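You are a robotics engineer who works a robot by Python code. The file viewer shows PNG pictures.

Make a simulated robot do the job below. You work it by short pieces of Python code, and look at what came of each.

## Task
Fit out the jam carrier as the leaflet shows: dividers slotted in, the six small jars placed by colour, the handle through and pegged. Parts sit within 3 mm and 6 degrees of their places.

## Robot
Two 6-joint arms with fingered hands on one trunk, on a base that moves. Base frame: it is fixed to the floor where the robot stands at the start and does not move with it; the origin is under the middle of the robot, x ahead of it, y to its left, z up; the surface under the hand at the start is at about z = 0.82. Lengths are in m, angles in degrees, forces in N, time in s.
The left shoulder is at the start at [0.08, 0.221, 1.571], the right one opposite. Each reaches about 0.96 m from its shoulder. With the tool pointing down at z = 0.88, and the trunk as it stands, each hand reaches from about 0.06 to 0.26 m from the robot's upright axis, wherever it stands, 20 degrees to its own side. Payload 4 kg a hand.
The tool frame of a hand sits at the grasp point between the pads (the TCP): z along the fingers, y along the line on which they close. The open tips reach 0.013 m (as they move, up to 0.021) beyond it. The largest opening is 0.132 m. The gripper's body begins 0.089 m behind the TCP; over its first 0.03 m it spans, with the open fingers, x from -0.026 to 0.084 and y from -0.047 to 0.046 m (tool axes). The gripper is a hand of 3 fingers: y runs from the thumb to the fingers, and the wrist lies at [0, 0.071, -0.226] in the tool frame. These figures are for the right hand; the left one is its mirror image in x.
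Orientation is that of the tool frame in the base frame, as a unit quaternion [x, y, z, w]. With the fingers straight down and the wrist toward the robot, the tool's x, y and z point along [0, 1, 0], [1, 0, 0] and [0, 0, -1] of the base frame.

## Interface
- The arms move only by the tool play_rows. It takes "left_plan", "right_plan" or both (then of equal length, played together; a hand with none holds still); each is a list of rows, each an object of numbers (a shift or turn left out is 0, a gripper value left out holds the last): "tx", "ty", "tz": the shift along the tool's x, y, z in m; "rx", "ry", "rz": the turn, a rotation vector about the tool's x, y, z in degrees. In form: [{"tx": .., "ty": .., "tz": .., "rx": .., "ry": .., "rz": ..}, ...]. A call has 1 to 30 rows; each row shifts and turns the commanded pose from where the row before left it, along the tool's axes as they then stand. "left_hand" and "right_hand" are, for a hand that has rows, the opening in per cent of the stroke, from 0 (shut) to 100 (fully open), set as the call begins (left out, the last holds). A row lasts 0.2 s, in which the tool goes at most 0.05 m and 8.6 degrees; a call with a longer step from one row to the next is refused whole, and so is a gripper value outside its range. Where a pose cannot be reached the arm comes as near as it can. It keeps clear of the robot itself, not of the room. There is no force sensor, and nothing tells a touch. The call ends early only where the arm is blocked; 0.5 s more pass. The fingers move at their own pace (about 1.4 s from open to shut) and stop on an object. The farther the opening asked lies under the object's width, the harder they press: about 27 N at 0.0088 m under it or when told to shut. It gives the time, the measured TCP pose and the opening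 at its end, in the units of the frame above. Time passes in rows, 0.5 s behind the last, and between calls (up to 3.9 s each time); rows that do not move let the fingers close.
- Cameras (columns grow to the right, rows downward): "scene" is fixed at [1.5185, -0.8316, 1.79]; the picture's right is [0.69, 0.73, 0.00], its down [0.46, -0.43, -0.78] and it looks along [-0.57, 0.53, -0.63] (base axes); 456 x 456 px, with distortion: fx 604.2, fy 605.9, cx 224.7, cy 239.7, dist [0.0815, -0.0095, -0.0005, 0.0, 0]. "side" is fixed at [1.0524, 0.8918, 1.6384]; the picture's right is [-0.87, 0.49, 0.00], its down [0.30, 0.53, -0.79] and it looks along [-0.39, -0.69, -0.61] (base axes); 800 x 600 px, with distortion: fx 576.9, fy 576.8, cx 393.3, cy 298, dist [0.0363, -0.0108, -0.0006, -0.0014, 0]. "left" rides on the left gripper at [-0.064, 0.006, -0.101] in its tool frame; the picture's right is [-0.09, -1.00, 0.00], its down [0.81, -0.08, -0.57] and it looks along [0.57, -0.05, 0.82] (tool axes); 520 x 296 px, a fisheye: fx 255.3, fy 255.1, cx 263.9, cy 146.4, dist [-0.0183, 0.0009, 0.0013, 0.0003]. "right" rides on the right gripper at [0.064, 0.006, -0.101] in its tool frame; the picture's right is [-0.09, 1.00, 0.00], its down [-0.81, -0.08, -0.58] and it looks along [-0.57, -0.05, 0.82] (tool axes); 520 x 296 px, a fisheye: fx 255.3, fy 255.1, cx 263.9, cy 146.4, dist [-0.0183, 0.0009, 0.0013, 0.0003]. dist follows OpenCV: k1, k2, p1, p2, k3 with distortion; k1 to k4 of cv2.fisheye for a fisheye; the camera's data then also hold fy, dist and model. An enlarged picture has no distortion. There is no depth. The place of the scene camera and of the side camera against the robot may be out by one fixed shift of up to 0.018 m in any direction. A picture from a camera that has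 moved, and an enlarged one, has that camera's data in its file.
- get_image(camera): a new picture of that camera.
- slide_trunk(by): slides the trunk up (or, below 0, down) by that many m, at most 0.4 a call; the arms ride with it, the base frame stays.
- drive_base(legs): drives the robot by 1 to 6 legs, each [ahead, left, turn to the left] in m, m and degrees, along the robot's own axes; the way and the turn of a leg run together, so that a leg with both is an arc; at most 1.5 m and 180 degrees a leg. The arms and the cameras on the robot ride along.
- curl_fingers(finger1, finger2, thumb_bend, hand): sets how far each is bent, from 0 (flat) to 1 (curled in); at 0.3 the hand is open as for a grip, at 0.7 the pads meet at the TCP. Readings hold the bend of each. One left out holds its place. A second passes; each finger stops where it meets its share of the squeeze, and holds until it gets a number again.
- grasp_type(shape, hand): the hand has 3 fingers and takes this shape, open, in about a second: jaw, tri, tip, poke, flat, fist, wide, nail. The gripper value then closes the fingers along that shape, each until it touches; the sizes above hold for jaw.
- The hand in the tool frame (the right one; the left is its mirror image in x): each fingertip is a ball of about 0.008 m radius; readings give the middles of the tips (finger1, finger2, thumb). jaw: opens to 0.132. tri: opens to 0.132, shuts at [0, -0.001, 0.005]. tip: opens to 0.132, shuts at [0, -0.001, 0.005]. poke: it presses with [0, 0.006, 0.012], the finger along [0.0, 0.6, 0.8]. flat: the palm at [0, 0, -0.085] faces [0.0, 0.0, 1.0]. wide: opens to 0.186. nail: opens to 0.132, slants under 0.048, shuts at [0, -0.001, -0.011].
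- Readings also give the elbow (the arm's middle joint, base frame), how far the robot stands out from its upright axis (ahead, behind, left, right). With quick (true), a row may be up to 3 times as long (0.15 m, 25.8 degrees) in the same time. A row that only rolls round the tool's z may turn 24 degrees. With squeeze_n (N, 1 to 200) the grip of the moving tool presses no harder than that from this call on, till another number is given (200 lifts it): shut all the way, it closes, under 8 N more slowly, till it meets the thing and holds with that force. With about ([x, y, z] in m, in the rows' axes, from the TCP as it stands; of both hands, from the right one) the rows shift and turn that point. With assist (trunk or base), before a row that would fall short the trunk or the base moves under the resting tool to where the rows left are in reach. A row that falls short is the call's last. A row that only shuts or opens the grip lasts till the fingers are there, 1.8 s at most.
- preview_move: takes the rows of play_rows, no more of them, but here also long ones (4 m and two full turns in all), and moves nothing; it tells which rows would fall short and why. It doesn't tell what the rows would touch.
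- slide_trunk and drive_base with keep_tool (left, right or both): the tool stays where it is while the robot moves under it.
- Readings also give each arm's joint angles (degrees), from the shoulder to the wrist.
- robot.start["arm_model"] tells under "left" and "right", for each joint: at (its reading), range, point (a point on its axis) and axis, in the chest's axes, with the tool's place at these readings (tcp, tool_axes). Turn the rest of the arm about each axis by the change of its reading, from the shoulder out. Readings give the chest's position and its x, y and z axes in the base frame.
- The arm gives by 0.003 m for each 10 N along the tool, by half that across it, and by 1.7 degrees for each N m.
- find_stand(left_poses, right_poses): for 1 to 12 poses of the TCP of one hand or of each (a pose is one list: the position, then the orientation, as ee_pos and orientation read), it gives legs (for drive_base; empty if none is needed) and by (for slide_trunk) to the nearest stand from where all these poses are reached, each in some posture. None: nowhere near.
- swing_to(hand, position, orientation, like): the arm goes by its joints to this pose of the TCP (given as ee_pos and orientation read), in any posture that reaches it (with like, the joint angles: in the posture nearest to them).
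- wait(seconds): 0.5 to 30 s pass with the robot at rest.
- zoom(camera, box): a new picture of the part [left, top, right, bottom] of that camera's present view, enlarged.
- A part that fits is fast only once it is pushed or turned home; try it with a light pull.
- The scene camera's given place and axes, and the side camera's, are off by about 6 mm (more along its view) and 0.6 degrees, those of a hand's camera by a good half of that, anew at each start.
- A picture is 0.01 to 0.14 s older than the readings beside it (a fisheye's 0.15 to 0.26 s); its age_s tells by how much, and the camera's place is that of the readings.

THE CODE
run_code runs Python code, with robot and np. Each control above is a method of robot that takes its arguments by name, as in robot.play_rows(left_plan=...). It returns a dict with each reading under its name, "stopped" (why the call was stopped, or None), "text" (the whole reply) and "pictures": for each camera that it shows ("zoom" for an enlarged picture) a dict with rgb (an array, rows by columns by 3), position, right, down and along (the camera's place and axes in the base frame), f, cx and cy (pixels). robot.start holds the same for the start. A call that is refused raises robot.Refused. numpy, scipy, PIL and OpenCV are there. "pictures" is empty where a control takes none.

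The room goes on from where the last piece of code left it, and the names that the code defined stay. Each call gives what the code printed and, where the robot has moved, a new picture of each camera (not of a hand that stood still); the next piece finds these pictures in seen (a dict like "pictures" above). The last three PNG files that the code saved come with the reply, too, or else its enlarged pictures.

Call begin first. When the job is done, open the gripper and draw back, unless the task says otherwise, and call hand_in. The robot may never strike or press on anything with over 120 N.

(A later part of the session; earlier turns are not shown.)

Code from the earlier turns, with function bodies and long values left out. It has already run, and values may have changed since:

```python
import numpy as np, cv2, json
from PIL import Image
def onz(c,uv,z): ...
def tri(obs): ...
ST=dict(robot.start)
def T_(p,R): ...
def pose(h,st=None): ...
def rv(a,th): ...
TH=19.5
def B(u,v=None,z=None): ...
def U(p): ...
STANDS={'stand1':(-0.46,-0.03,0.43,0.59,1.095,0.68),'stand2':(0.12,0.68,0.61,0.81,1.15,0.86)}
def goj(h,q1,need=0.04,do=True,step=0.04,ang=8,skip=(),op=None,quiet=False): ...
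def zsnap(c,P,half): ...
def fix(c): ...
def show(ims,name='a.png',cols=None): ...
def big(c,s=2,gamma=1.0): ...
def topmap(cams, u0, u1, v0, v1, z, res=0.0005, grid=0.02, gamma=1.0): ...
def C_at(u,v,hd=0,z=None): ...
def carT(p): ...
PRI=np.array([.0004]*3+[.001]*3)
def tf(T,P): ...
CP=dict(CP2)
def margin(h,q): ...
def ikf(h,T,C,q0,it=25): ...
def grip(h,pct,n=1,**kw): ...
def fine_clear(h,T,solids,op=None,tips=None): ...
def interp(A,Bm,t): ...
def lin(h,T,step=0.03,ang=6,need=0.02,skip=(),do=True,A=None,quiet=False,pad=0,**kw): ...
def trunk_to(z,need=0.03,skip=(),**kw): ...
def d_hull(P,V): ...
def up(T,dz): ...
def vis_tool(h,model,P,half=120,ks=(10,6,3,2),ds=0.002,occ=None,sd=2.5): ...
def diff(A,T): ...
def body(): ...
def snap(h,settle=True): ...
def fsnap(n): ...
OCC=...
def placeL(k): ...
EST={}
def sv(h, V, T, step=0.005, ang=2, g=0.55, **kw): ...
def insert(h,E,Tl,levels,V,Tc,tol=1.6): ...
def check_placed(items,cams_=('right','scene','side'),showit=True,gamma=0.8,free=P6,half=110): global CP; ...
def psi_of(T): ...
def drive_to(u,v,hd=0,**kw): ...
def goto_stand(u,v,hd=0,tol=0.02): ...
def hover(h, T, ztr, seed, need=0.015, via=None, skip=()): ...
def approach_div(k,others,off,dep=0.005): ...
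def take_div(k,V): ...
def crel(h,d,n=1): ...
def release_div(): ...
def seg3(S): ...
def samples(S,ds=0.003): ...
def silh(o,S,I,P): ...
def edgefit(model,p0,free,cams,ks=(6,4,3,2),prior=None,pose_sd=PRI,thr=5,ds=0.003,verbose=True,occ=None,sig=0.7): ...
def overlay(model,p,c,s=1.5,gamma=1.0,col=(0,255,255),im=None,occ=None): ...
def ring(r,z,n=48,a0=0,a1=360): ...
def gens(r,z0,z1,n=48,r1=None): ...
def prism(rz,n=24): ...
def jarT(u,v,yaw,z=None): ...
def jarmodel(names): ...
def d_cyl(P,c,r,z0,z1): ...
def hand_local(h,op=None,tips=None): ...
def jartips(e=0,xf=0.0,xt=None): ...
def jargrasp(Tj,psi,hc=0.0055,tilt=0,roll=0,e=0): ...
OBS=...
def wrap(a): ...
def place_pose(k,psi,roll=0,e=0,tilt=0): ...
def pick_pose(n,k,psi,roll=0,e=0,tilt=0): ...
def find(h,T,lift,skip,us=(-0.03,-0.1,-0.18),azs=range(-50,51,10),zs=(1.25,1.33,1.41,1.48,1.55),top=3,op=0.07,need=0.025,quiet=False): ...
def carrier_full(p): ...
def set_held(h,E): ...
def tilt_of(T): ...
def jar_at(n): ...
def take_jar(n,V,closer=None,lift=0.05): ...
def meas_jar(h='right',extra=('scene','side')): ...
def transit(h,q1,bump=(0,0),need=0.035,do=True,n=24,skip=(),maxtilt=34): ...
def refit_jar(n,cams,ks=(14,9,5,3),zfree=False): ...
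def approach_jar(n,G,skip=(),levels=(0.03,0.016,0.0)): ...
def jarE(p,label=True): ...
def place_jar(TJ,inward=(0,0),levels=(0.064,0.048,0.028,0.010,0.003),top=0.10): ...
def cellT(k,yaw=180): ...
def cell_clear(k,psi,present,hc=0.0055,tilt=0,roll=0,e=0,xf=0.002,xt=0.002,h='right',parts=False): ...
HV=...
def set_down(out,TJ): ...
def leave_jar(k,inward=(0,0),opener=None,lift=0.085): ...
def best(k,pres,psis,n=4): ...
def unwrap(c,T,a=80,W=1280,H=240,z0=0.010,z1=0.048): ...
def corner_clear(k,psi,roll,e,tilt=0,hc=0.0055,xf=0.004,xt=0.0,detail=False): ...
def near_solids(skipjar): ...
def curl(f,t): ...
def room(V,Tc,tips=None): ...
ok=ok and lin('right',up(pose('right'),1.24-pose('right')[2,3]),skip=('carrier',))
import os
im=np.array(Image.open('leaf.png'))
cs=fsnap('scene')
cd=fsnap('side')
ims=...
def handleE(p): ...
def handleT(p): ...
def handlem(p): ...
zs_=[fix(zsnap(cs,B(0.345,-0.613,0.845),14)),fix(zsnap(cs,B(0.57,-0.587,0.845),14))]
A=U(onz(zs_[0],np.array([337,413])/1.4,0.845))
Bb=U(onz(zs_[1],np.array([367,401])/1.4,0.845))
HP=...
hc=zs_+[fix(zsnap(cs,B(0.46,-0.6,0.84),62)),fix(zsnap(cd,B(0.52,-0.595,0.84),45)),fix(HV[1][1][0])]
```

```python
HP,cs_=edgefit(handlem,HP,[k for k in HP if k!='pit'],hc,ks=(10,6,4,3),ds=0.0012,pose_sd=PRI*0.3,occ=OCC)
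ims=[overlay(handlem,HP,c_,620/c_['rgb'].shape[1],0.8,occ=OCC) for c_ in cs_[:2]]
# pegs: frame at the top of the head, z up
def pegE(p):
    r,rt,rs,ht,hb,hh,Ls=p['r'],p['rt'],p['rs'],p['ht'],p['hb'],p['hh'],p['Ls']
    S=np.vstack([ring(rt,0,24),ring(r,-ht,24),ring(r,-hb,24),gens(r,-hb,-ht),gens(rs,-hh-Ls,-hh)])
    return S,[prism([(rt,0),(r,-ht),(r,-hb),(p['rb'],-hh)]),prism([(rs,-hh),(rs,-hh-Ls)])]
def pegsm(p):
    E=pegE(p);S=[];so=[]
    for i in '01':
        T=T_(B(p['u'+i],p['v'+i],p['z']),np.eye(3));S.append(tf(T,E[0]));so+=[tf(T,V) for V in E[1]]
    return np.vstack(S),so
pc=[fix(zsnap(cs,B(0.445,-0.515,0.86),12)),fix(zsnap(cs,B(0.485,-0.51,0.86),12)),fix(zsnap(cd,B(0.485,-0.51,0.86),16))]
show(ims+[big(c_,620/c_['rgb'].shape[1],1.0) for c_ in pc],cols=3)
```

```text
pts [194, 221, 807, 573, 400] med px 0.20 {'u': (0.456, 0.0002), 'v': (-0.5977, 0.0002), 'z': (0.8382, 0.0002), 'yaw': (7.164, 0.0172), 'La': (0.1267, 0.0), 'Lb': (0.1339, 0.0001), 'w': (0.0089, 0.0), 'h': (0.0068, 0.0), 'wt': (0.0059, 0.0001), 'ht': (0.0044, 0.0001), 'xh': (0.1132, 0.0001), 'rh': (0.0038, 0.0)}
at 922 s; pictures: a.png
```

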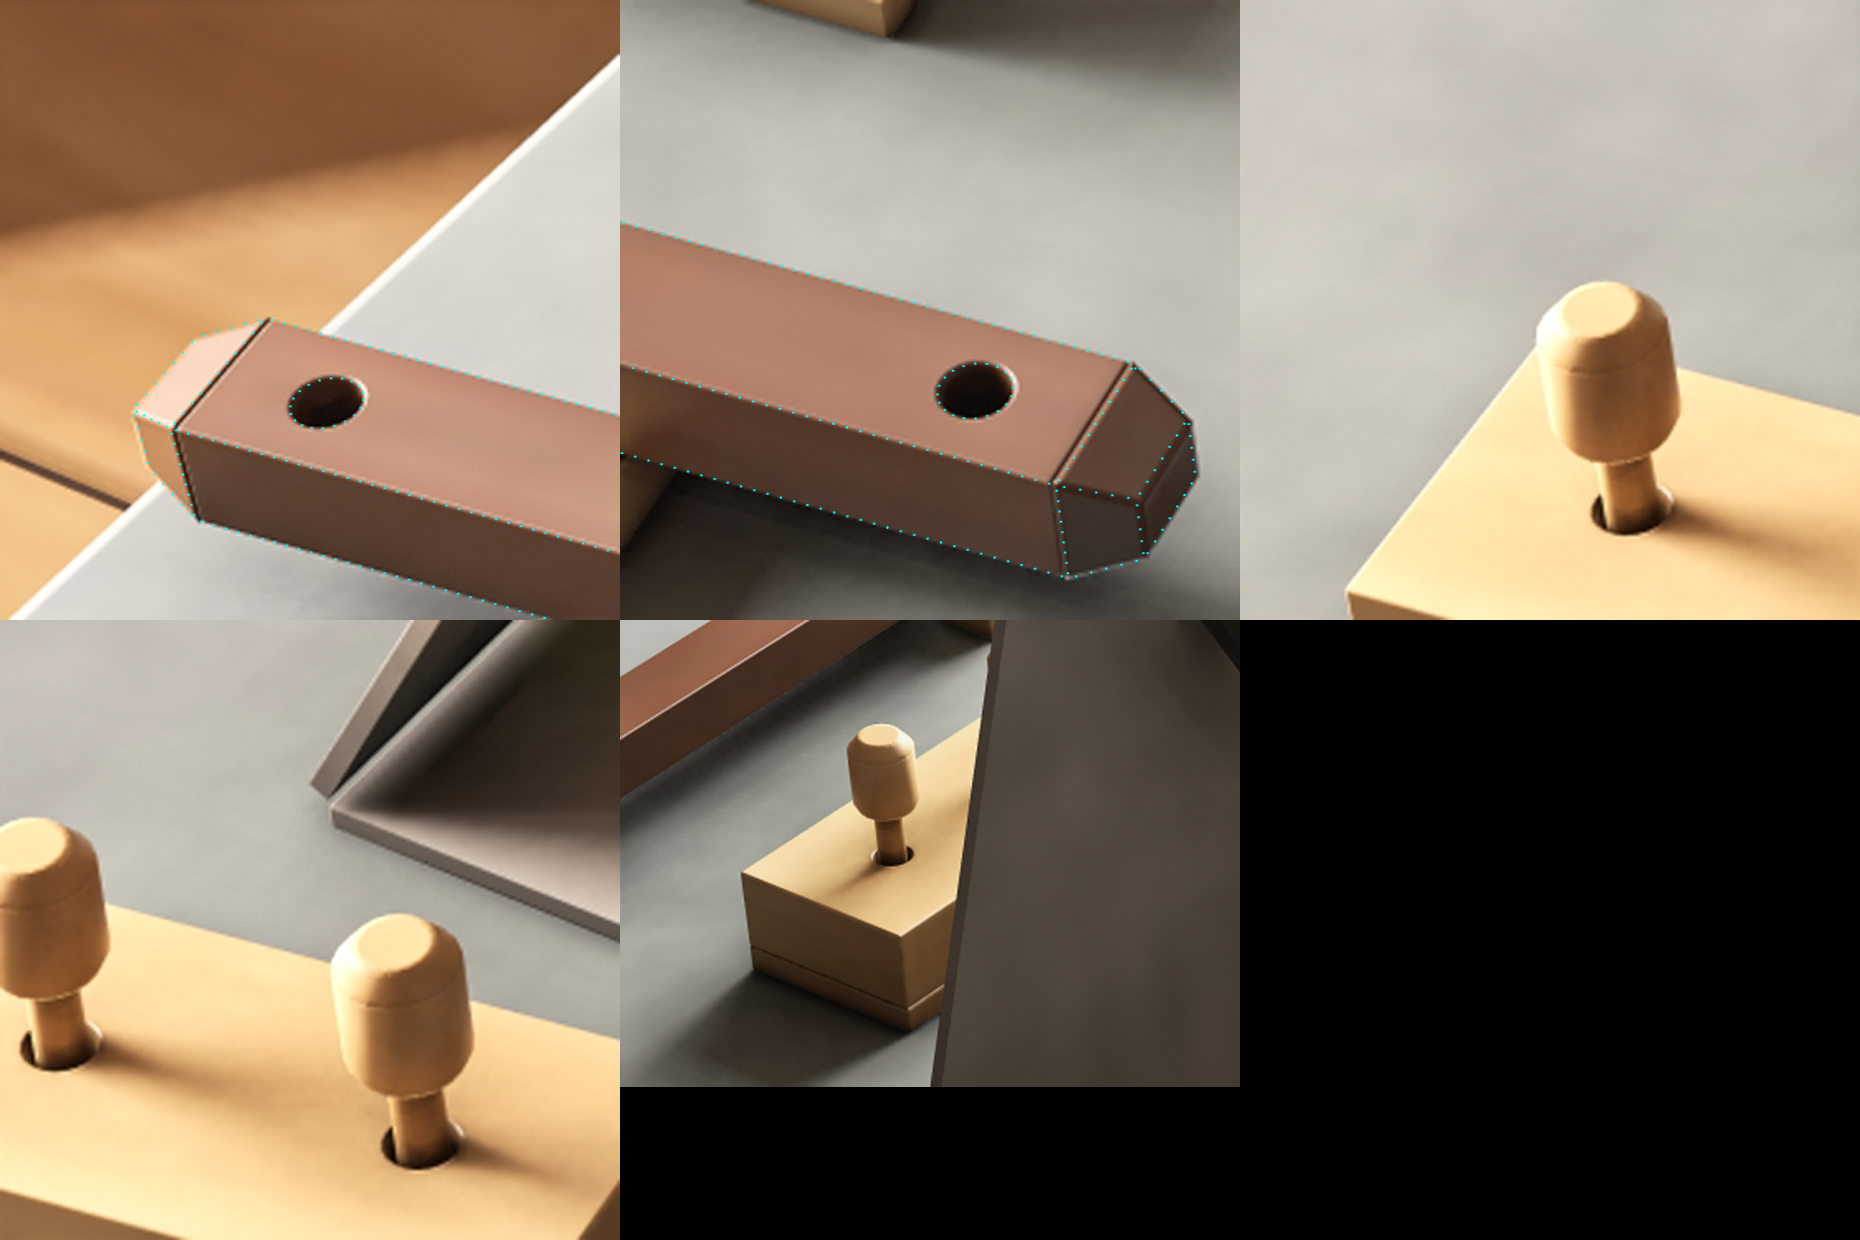

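```python
s1=620/pc[1]['rgb'].shape[1];s2=620/pc[2]['rgb'].shape[1]
P1,res=tri([(pc[1],np.array([392,327])/s1),(pc[2],np.array([261,115])/s2)]);print(U(P1),res)
Ph,res=tri([(pc[1],np.array([422,523])/s1),(pc[2],np.array([272,235])/s2)]);print('hole',U(Ph),res)
P0=onz(pc[0],np.array([1598-1240,310])/s1,P1[2]);print(U(P0))
PG=dict(u0=U(P0)[0],v0=U(P0)[1],u1=U(P1)[0],v1=U(P1)[1],z=P1[2],r=0.006,rt=0.0036,rs=0.0026,ht=0.004,hb=0.016,hh=0.018,rb=0.005,Ls=0.010)
PG,cs_=edgefit(pegsm,PG,['u0','v0','u1','v1','z','r','rt','rs','ht','hb'],pc,ks=(10,6,4,3),ds=0.0005,pose_sd=PRI*0.1,occ=OCC)
show([overlay(pegsm,PG,c_,620/c_['rgb'].shape[1],1.0,occ=OCC,col=(255,0,0)) for c_ in cs_],cols=3)
```

```text
[ 0.4899 -0.5071  0.8717] [0.0004 0.0004]
hole [ 0.4903 -0.5072  0.8431] [0.0001 0.0001]
[ 0.4463 -0.5118  0.8717]
pts [198, 334, 224] med px 0.41 {'u0': (0.4465, 0.0001), 'v0': (-0.5121, 0.0001), 'u1': (0.4903, 0.0001), 'v1': (-0.507, 0.0001), 'z': (0.8724, 0.0001), 'r': (0.007, 0.0), 'rt': (0.0044, 0.0), 'rs': (0.003, 0.0), 'ht': (0.0031, 0.0), 'hb': (0.0159, 0.0001)}
at 922 s; pictures: a.png
```

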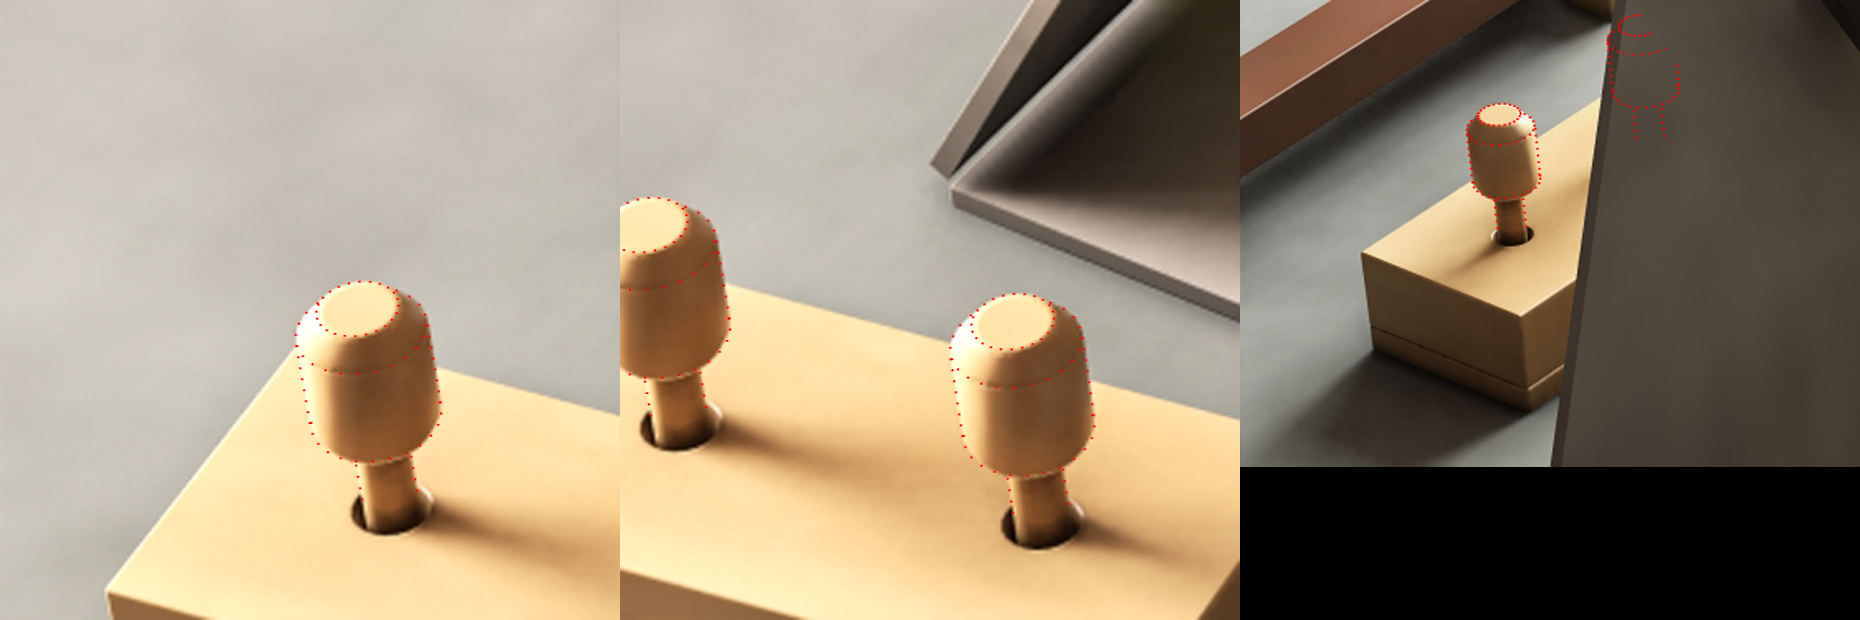

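```python
EH=handleE(HP)
ZH=(CP['ha']+CP['hb'])/2
def THl(y,yaw=0,pit=0):  # handle pose in the carrier frame; its +x points to the carrier's -y
    return T_([0,y,ZH],rv([0,0,1],np.radians(-90+yaw))@rv([0,1,0],np.radians(pit)))
Yo=CP['Li']+CP['te'];print(ZH,Yo)
def both(p):
    S=[];so=[]
    for y in (Yo+HP['Lb'],-Yo-HP['Lb']):
        T=carT(CP)@THl(y);S.append(tf(T,EH[0]));so+=[tf(T,V) for V in EH[1]]
    return np.vstack(S),so
print([np.round(U(tf(carT(CP),[0,y,ZH])),3) for y in (Yo,Yo+0.268,-Yo,-Yo-0.268)])
c=snap('right');cs=fsnap('scene');cd=fsnap('side')
Pm=B(0.52,0.56,0.96)
MV=[fix(zsnap(c,Pm,45)),fix(zsnap(cs,Pm,32)),fix(zsnap(cd,B(0.56,-0.1,0.95),110)),fix(zsnap(cs,B(0.56,-0.1,0.95),70))]
show([overlay(both,{},c_,760/c_['rgb'].shape[1],0.7) for c_ in MV],cols=2)
```

```text
0.14213274483912902 0.10391140096142706
[array([0.521, 0.312, 0.966]), array([0.498, 0.579, 0.966]), array([0.54 , 0.105, 0.966]), array([ 0.564, -0.162,  0.966])]
at 923 s; pictures: scene, side, a.png
```

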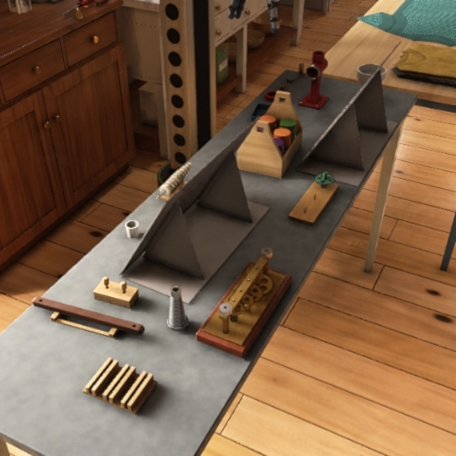

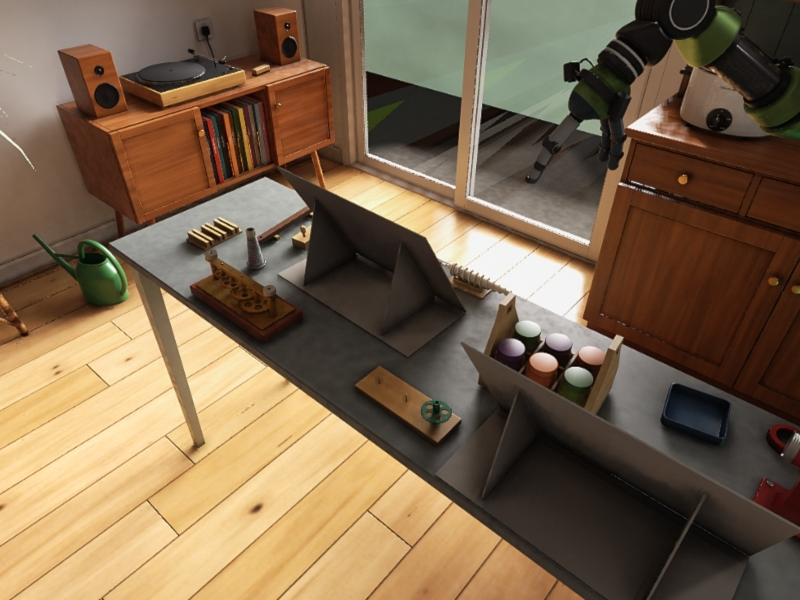

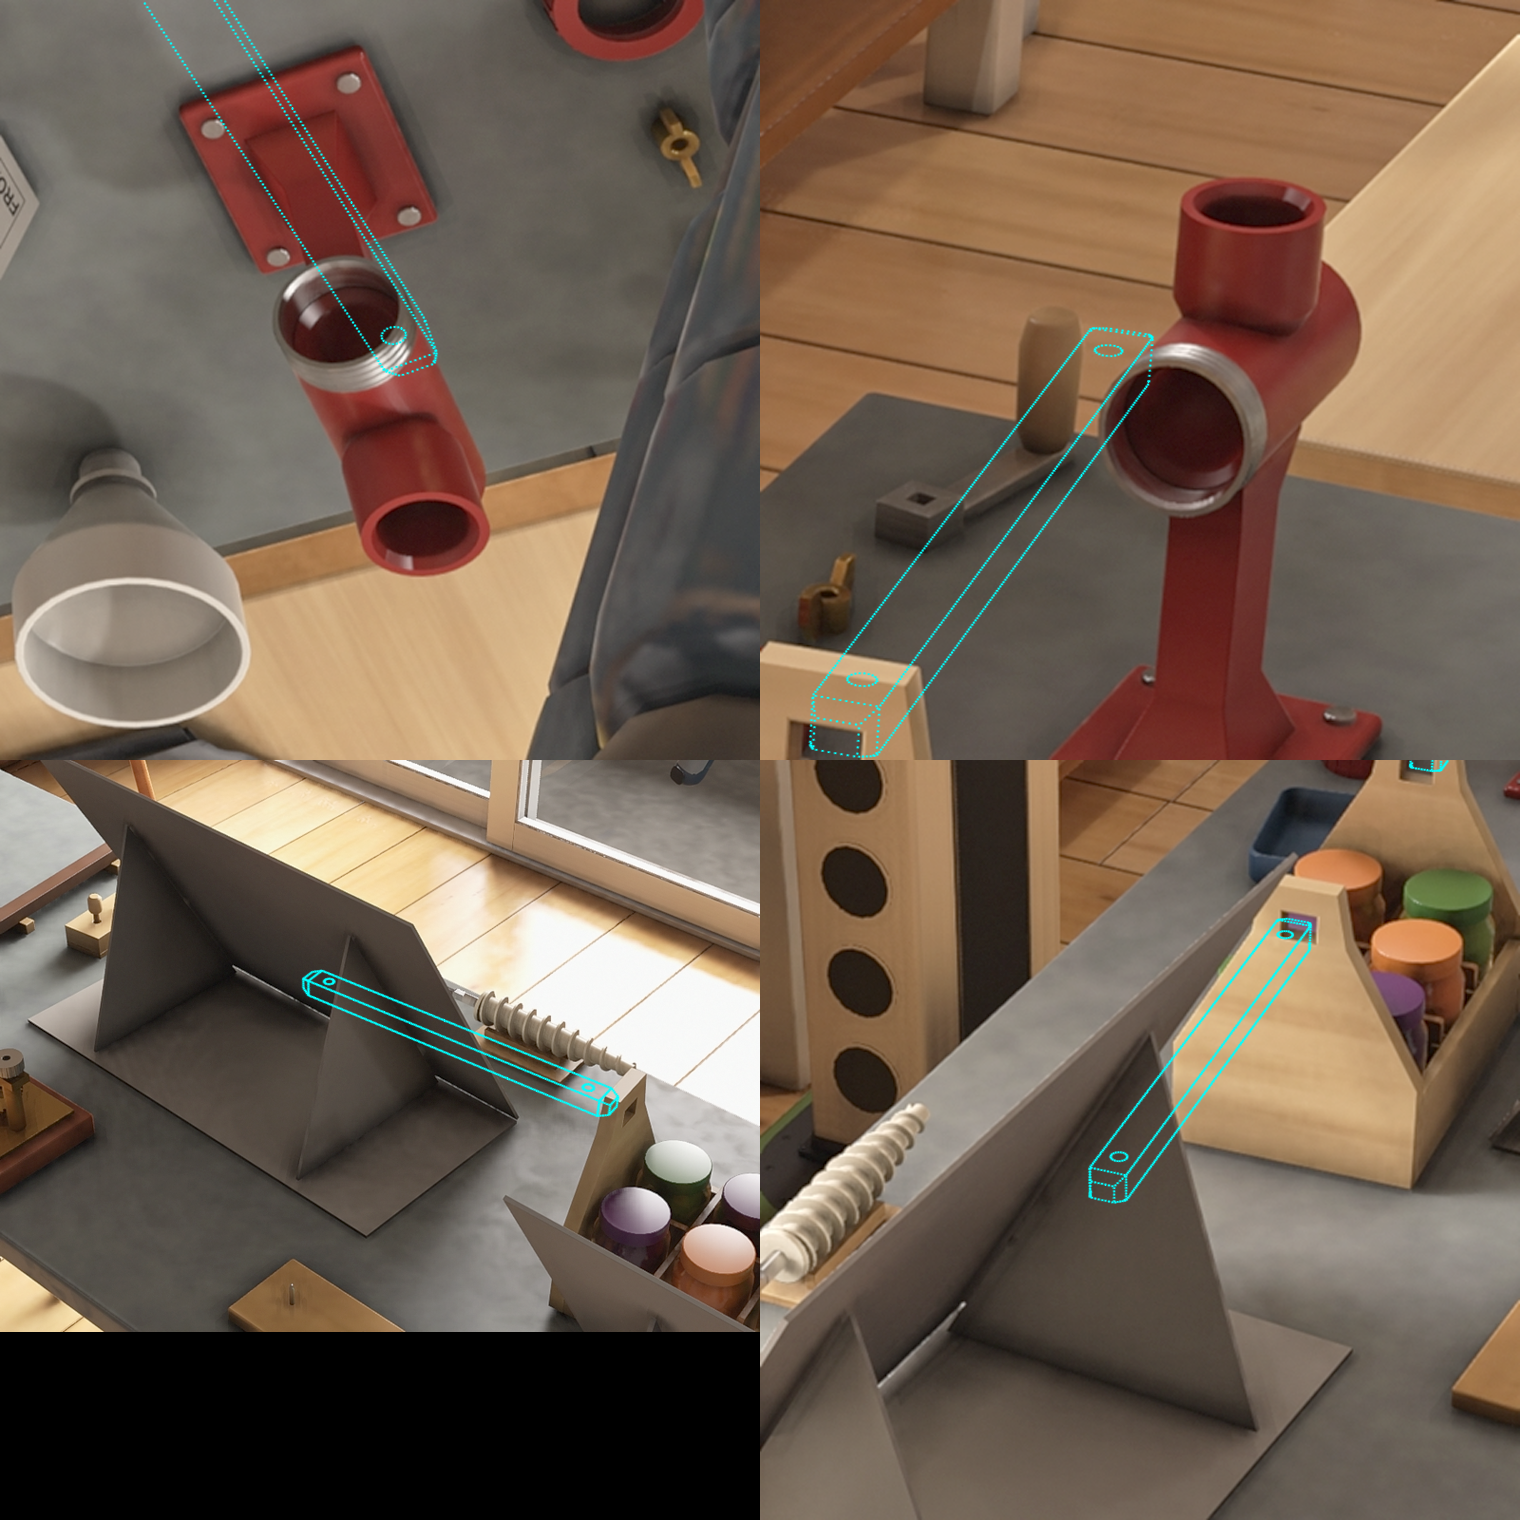

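```python
def t2(a,ua,b,ub):
    P,r=tri([(a,np.array(ua)/(760/a['rgb'].shape[1])),(b,np.array(ub)/(760/b['rgb'].shape[1]))]);return P,r
Tci=np.linalg.inv(carT(CP))
for nm,ua,ub in (('ring',(340,310),(420,440)),('hopper',(425,534),(493,205))):
    P,r=t2(MV[0],ua,MV[1],ub);print(nm,np.round(U(P),4),np.round(tf(Tci,P),4),np.round(r,4));globals()['P_'+nm]=P
for nm,ua,ub in (('apex',(349,175),(390,272)),('foot',(297,418),(495,669))):
    P,r=t2(MV[2],ua,MV[3],ub);print(nm,np.round(U(P),4),np.round(tf(Tci,P),4),np.round(r,4))
def millm(p):
    T=T_(B(p['u'],p['v'],p['z']),rv([0,0,1],np.radians(TH+p['yaw']))@rv([1,0,0],np.radians(-90)))
    S=np.vstack([ring(p['r'],0),gens(p['rb'],0.015,0.09)]);return tf(T,S),[tf(T,prism([(p['r']*0.98,0.0005),(p['r']*0.98,0.1)]))]
MP=dict(u=U(P_ring)[0],v=U(P_ring)[1],z=P_ring[2],yaw=0,r=0.021,rb=0.021)
MP,cs_=edgefit(millm,MP,list(MP),MV[:2],ks=(12,8,5,3),ds=0.001,pose_sd=PRI*0.3)
show([overlay(millm,MP,c_,760/c_['rgb'].shape[1],0.7) for c_ in cs_],cols=2)
print(np.round(tf(Tci,B(MP['u'],MP['v'],MP['z'])),4))
```

```text
ring [0.5161 0.5768 0.9414] [0.0182 0.3679 0.1181] [0.0007 0.0007]
hopper [0.5162 0.6234 0.9937] [0.0224 0.4143 0.1703] [0.0001 0.0001]
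apex [ 0.566  -0.1172  1.0261] [ 0.0062 -0.3278  0.2027] [0.0001 0.0001]
foot [ 0.625  -0.1197  0.8229] [ 0.0647 -0.3355 -0.0005] [0. 0.]
pts [225, 207] med px 0.12 {'u': (0.5161, 0.0002), 'v': (0.5725, 0.001), 'z': (0.944, 0.0008), 'yaw': (-0.1944, 0.0826), 'r': (0.0209, 0.0001), 'rb': (0.0229, 0.0001)}
[0.0178 0.3636 0.1206]
at 923 s; pictures: a.png
```

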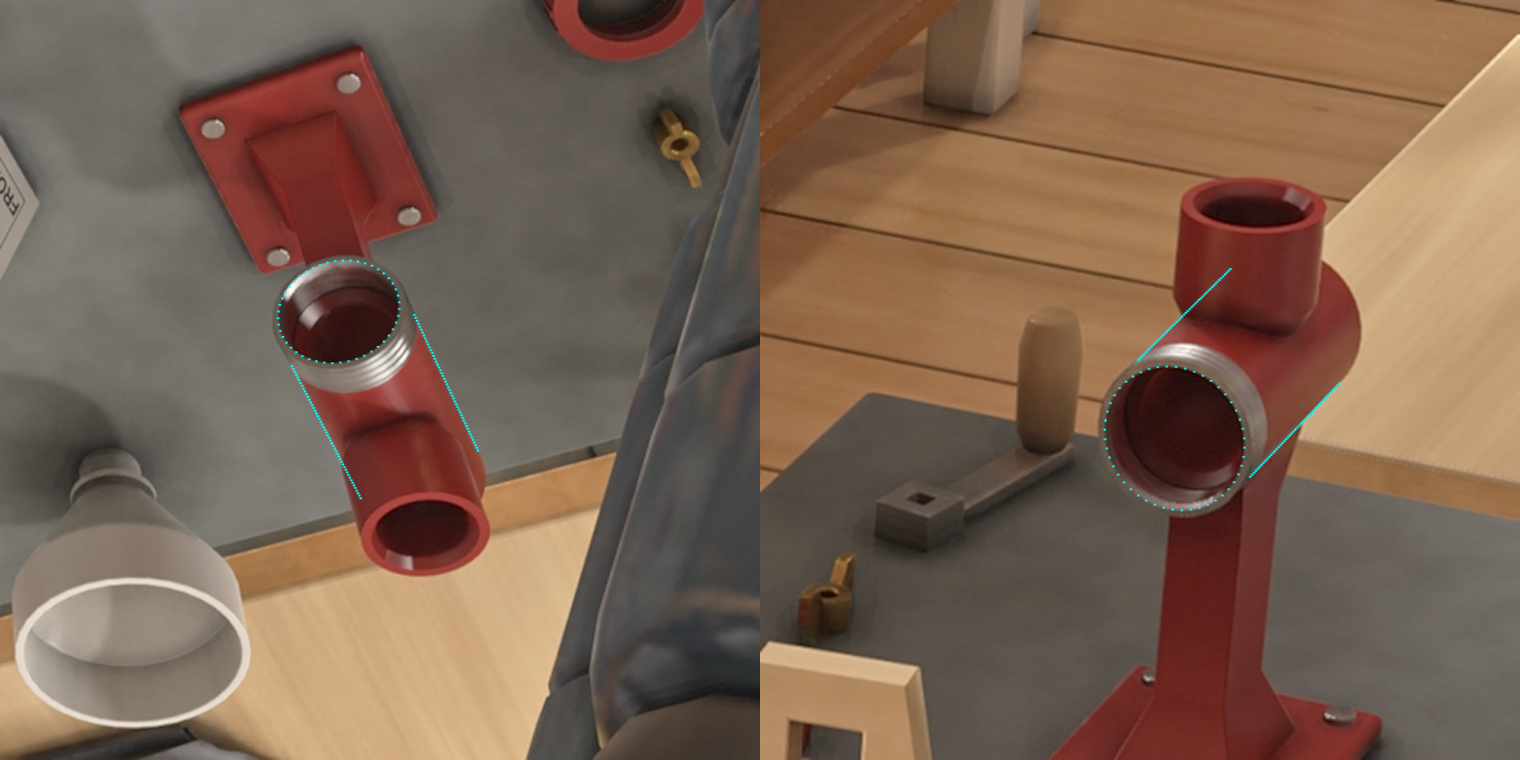

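```python
DG=0.030
INH_plan=np.linalg.inv(T_([-(HP['Lb']-DG),0,0.0046],np.array([[1,0,0],[0,-1,0],[0,0,-1.]])))   # handle in the tool frame
G=handleT(HP)@np.linalg.inv(INH_plan);print(psi_of(G),U(G[:3,3]))
def THtip(yt,yaw=0,pit=0,dx=0,dz=0):
    # handle pose with its tip at carrier y=yt; the axis passes the middle of the left wall's hole (or the tip, while that is outside)
    R=rv([0,0,1],np.radians(-90+yaw))@rv([0,1,0],np.radians(pit));a=R[:,0];yp=max(yt,CP['Li']+CP['te']/2) if yt>Yo-0.006 else CP['Li']+CP['te']/2
    tip=np.array([dx,yp,ZH+dz])+a*(yt-yp)/a[1];return T_(tip-a*HP['Lb'],R)
TM=T_(B(MP['u'],MP['v'],MP['z']),rv([0,0,1],np.radians(TH+MP['yaw']))@rv([1,0,0],np.radians(-90)))
MILL=[tf(TM,prism([(0.0245,-0.001),(0.0245,0.1)])),prism([(0.0225,-0.05),(0.0225,0.001)])+P_hopper,B(MP['u'],0.62,0.82)+prism([(0.025,0),(0.025,0.11)])]
def mill_gap(Tl,Tc=None):
    Tc=carT(CP) if Tc is None else Tc;T=Tc@Tl;S=EH[0];I,Tt=samples(S,0.002);P=tf(T,S[I,0]+(S[I,1]-S[I,0])*Tt[:,None])
    return round(min(d_hull(P,V).min() for V in MILL)*1e3,1)
for yaw,pit in ((0,0),(3,0),(0,3),(3,2.5),(-3,2.5),(3.5,3)):
    Tl=THtip(Yo+0.005,yaw,pit);Tt=carT(CP)@Tl@np.linalg.inv(INH_plan)
    print(yaw,pit,'tail',np.round(tf(Tl,[-HP['Lb'],0,0]),3),mill_gap(Tl),fine_clear('right',Tt,MILL,op=0.016))
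OBS['mill']=((0.49,0.57,0.8),(0.545,0.68,0.997))
print('pick');find('right',G,0.12,('handle','table'),zs=(1.41,1.48,1.55),top=4,op=0.045,need=0.012)
Ta=carT(CP)@THtip(Yo+0.005,3,2.5)@np.linalg.inv(INH_plan);Tb=carT(CP)@THtip(-0.108)@np.linalg.inv(INH_plan);Tm=carT(CP)@THl(0)@T_([0,0,0.0046],np.diag([1,-1,-1.]))
print(U(Ta[:3,3]),U(Tb[:3,3]),psi_of(Ta))
R=[]
for u in (-0.03,-0.1,-0.18):
    for v in np.arange(0.8,1.16,0.05):
        for z in (1.45,1.5,1.55):
            C=C_at(u,v,0,z);q=[25,30,0,60,25,-65,135];ms=[];qs=[]
            for T in (up(Ta,0.08),Ta,interp(Ta,Tb,0.5),Tb):
                q,e=ikf('right',T,C,q);ms.append(margin('right',q) if e<2e-3 else -99);qs.append(np.round(q).astype(int).tolist())
            R.append((round(min(ms)),u,round(v,2),z,qs[1],qs[3]))
R.sort(reverse=True)
for r in R[:8]: print(r)
print('floor line of the glass door',[np.round(U(onz(fix(cd),np.array(p_),0)),2) for p_ in ((380,175),(590,262))])
```

```text
-82.83595051973434 [ 0.3529 -0.6107  0.8428]
0 0 tail [-0.     0.377  0.142] -6.4 (0.0056, 0, [0.0, -0.026, -0.011])
3 0 tail [-0.014  0.376  0.142] 2.1 (0.0057, 0, [0.0, -0.026, -0.011])
0 3 tail [-0.     0.376  0.156] 4.8 (0.0071, 0, [0.0, -0.019, -0.0])
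3 2.5 tail [-0.014  0.376  0.154] 8.8 (0.0071, 0, [0.0, -0.022, -0.004])
-3 2.5 tail [0.014 0.376 0.154] 1.7 (0.0054, 0, [-0.012, 0.016, 0.005])
3.5 3 tail [-0.016  0.376  0.156] 11.6 (0.0077, 0, [0.0, -0.019, -0.0])
pick
   m41 -0.03 -0.75 1.55 [-43  11   0  65  39 -57 109] [-43   7   0  90  33 -74 123] 0.054 pegs
   m38 -0.1 -0.84 1.48 [-44  28   0  52  37 -59 113] [-44  25   0  76  32 -77 126] 0.054 pegs
   m36 -0.1 -0.7 1.55 [-32  16   0  58  41 -62  99] [-32  11   0  84  36 -79 113] 0.054 pegs
   m33 -0.03 -0.64 1.55 [-30   0   0  78  40 -66 100] [-30  -2   0 101  37 -82 113] 0.054 pegs
[0.4875 0.5522 0.9805] [0.5191 0.338  0.9701] -171.89891967514438
(28, -0.03, np.float64(1.0), 1.55, [33, 10, 0, 89, 28, -71, 137], [48, 40, 0, 40, 36, -60, 114])
(26, -0.03, np.float64(1.0), 1.5, [33, 11, 0, 96, 27, -78, 141], [48, 38, 0, 53, 34, -68, 121])
(24, -0.03, np.float64(0.95), 1.55, [28, 6, 0, 94, 26, -69, 142], [45, 31, 0, 56, 33, -63, 121])
(21, -0.03, np.float64(1.05), 1.5, [38, 16, 0, 90, 30, -79, 136], [51, 49, 0, 33, 37, -62, 112])
(21, -0.03, np.float64(0.95), 1.5, [28, 7, 0, 101, 24, -77, 146], [45, 30, 0, 66, 31, -71, 127])
(21, -0.1, np.float64(1.0), 1.45, [29, 22, 0, 89, 25, -80, 146], [43, 49, 0, 40, 32, -65, 124])
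(19, -0.03, np.float64(1.05), 1.45, [38, 17, 0, 96, 29, -86, 139], [51, 46, 0, 46, 34, -71, 119])
(19, -0.03, np.float64(1.0), 1.45, [33, 13, 0, 102, 27, -85, 144], [48, 38, 0, 62, 32, -75, 125])
floor line of the glass door [array([-1.17, -1.77,  0.  ]), array([-1.14, -0.33,  0.  ])]
at 923 s; pictures: none, as the robot has not moved
```

```python
fs=fix(cs)
for p_ in ((167,160),(241,92),(368,272),(447,268)): print(p_,np.round(U(onz(fs,np.array(p_),0)),2))
print('other table corner',np.round(U(onz(fs,np.array((325,72)),0.78)),2))
res=find('right',G,0.12,('handle','table'),us=(-0.03,-0.1),azs=range(-10,31,10),zs=(1.41,1.48,1.55),top=5,op=0.045,need=0.012)
qv=np.array([-15,25,0,95,36,-95,110.])
ok=goj('right',np.array([20,37,0,86,20,-88,140.]),need=0.05)
ok=ok and goto_stand(-0.1,-0.55)
print(bool(ok))
```

```text
(167, 160) [-0.5  1.2  0. ]
(241, 92) [-0.51  2.17  0.  ]
(368, 272) [ 0.78  0.78 -0.  ]
(447, 268) [1.08 0.97 0.  ]
other table corner [0.44 0.97 0.78]
   m28 -0.1 -0.61 1.55 [-21   8   0  69  41 -71  92] [-21   5   0  93  39 -87 105] 0.054 pegs
   m25 -0.03 -0.57 1.55 [-18  -5   0  83  41 -74  91] [-18  -7   0 106  39 -90 104] 0.054 pegs
   m20 -0.1 -0.53 1.55 [-10   4   0  73  41 -79  84] [-10   1   0  97  40 -95  97] 0.054 pegs
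   m19 -0.1 -0.61 1.48 [-21   5   0  84  39 -81 100] [-21   6   0 103  39 -96 113] 0.054 pegs
   m18 -0.03 -0.5 1.55 [ -7  -7   0  86  41 -81  83] [ -7 -10   0 108  40 -97  96] 0.054 pegs
rows 10 clear (np.float64(0.1322492329891723), 'stand2', np.int64(49))
right [20.1, 36.8, 0.0, 86.9, 20.3, -88.6, 140.2] [0.6692 0.4614 1.2358]
drive clear (np.float64(0.13544334959158844), 'stand2', np.int64(49), 'right', np.float64(0.0))
base [-0.1226 -0.5512 -1.4   ]
drive clear (np.float64(0.3729489562538413), 'auger', np.int64(2), 'left', np.float64(1.0))
base [-0.0976 -0.5504 -0.4   ]
True
at 935 s; pictures: scene, right, left, side
```

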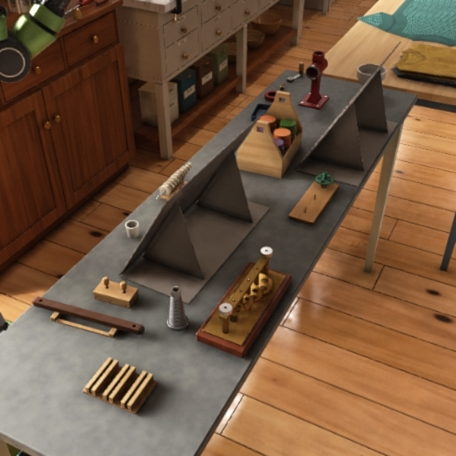

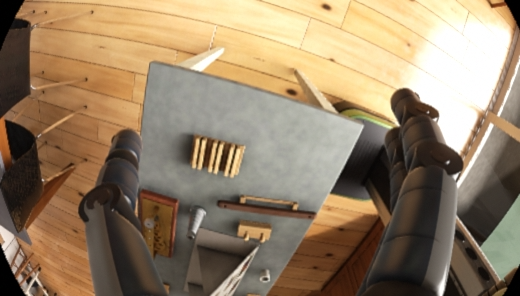

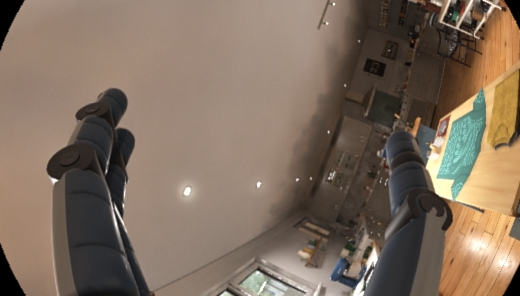

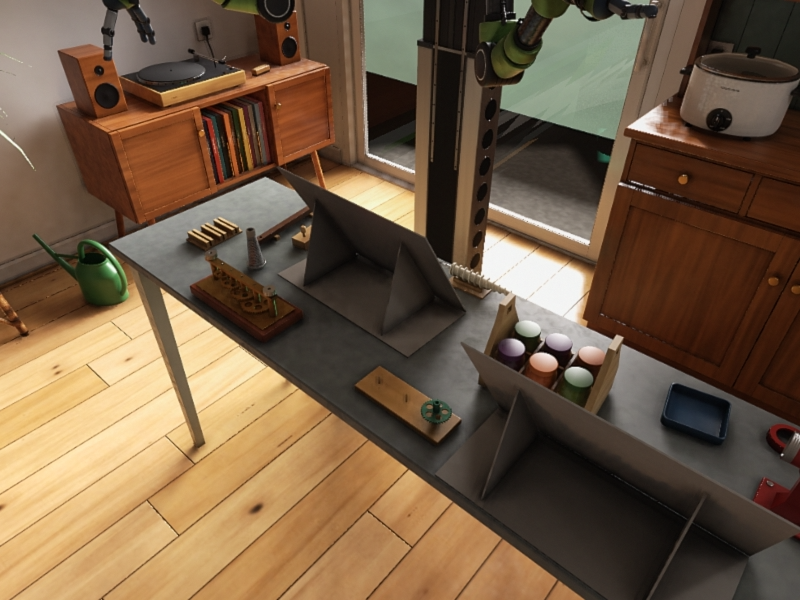

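```python
grip('right',34)
ok=hover('right',up(G,0.12),1.55,[-13,2,0,95,40,-92,100],via=[-13,15,0,100,38,-100,105.])
if ok:
    c=snap('right');cs=fsnap('scene')
    hc=[fix(zsnap(c,B(0.35,-0.611,0.84),80)),fix(zsnap(cs,B(0.46,-0.6,0.84),62)),fix(zsnap(cs,B(0.345,-0.613,0.845),20))]
    HP2,cs_=edgefit(handlem,HP,['u','v','yaw'],hc,ks=(12,7,4,3),ds=0.0012,pose_sd=PRI,occ=OCC)
    print(ST['right_opening'])
    show([overlay(handlem,HP2,cs_[0],1.6,0.8),topmap([cs_[0]],0.30,0.44,-0.68,-0.54,0.8315,res=0.0002,grid=0.01)],cols=2)
```

```text
hover q [-14.   2.   0.  96.  40. -92. 100.] 0.0
trunk 1.5508 clear 0.097
pts [298, 807, 234] med px 0.17 {'u': (0.4556, 0.0004), 'v': (-0.5984, 0.0004), 'yaw': (7.216, 0.049)}
0.0439
at 943 s; pictures: scene, right, left, side, a.png
```

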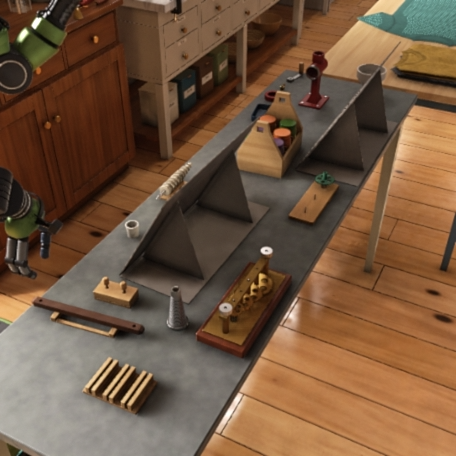

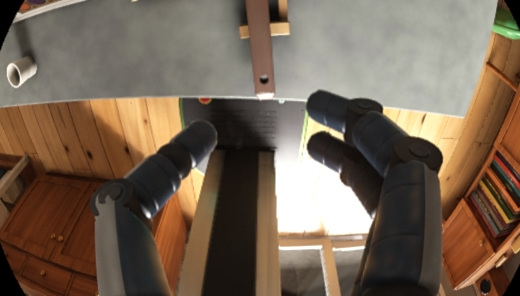

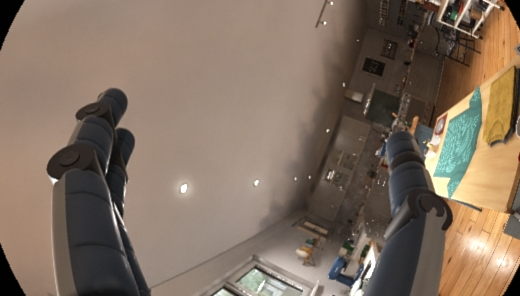

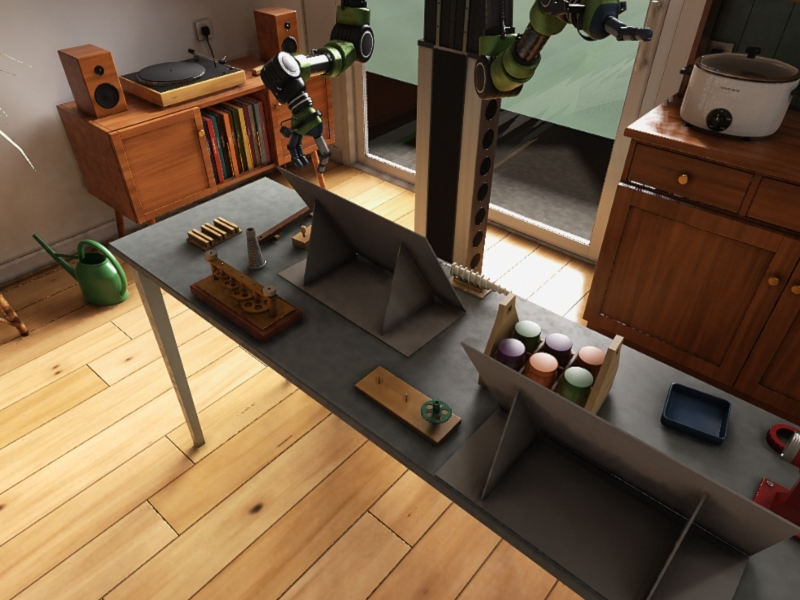

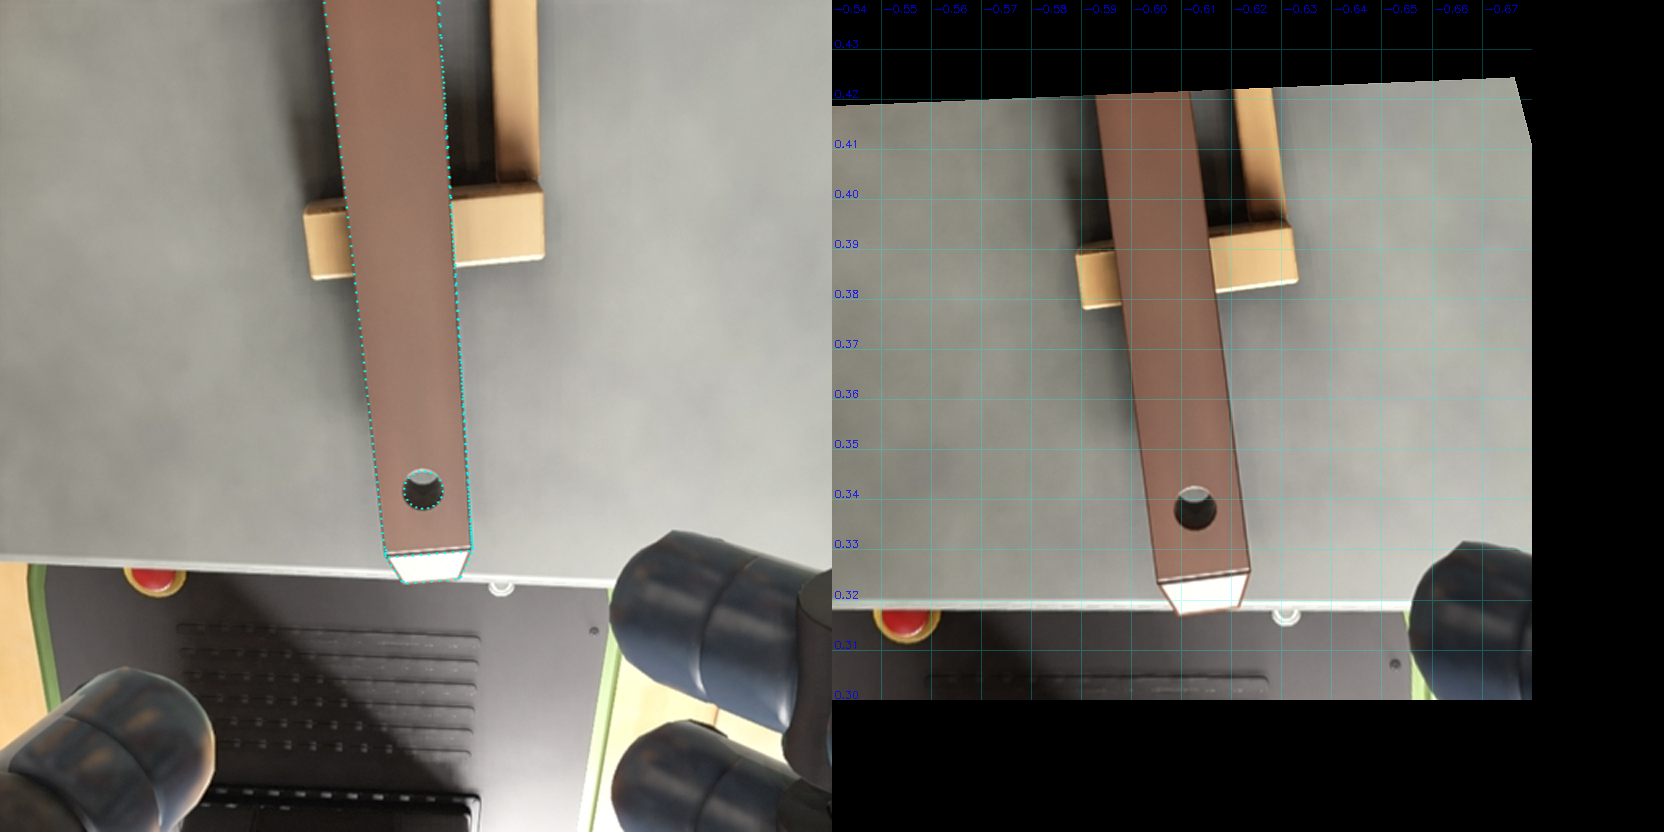

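```python
HP=HP2;G=handleT(HP)@np.linalg.inv(INH_plan);mh=lambda p:handlem(HP)
ok=lin('right',up(G,0.045),step=0.02,skip=('handle',),need=0.008)
EST['right']=None
if ok:
    for dz in (0.025,0.010,0.0,None):
        V,cz=vis_tool('right',mh,G[:3,3]+B(0.005,0,0),ks=(14,8,4,2),half=110,ds=0.001,sd=1.5);print(diff(V,G),edgefit.npts,round(edgefit.med,2))
        if edgefit.npts[0]<60 or edgefit.med>0.9: print('poor fit');break
        if dz is not None: sv('right',V,up(G,dz),0.004)
    EST['right']=None
    show([overlay(mh,{},cz,1.4,0.8),big(zsnap(fsnap('scene'),G[:3,3],22),1.6,0.8)])
```

```text
lin rows 4 margin 25 clear 0.052 ('table', np.int64(28)) [-14.   2.   0.  83.  40. -83.  92.]
  err mm/deg (array([ 0.6,  1.5, -0.8]), array([-0.1 ,  0.13, -0.01]))
(array([ 0.7,  0.3, 44. ]), array([-0.11,  0.12, -0.15])) [364] 0.36
(array([-0.1,  0.7, 24.8]), array([ 0.63, -0.12, -0.18])) [354] 0.26
(array([-0.3,  0.4, 11.7]), array([ 0.15, -0.23, -0.21])) [343] 0.4
(array([ 0. ,  0.7, -0.6]), array([-0.15,  0.31, -0.16])) [326] 0.64
at 950 s; pictures: scene, right, side, a.png
```

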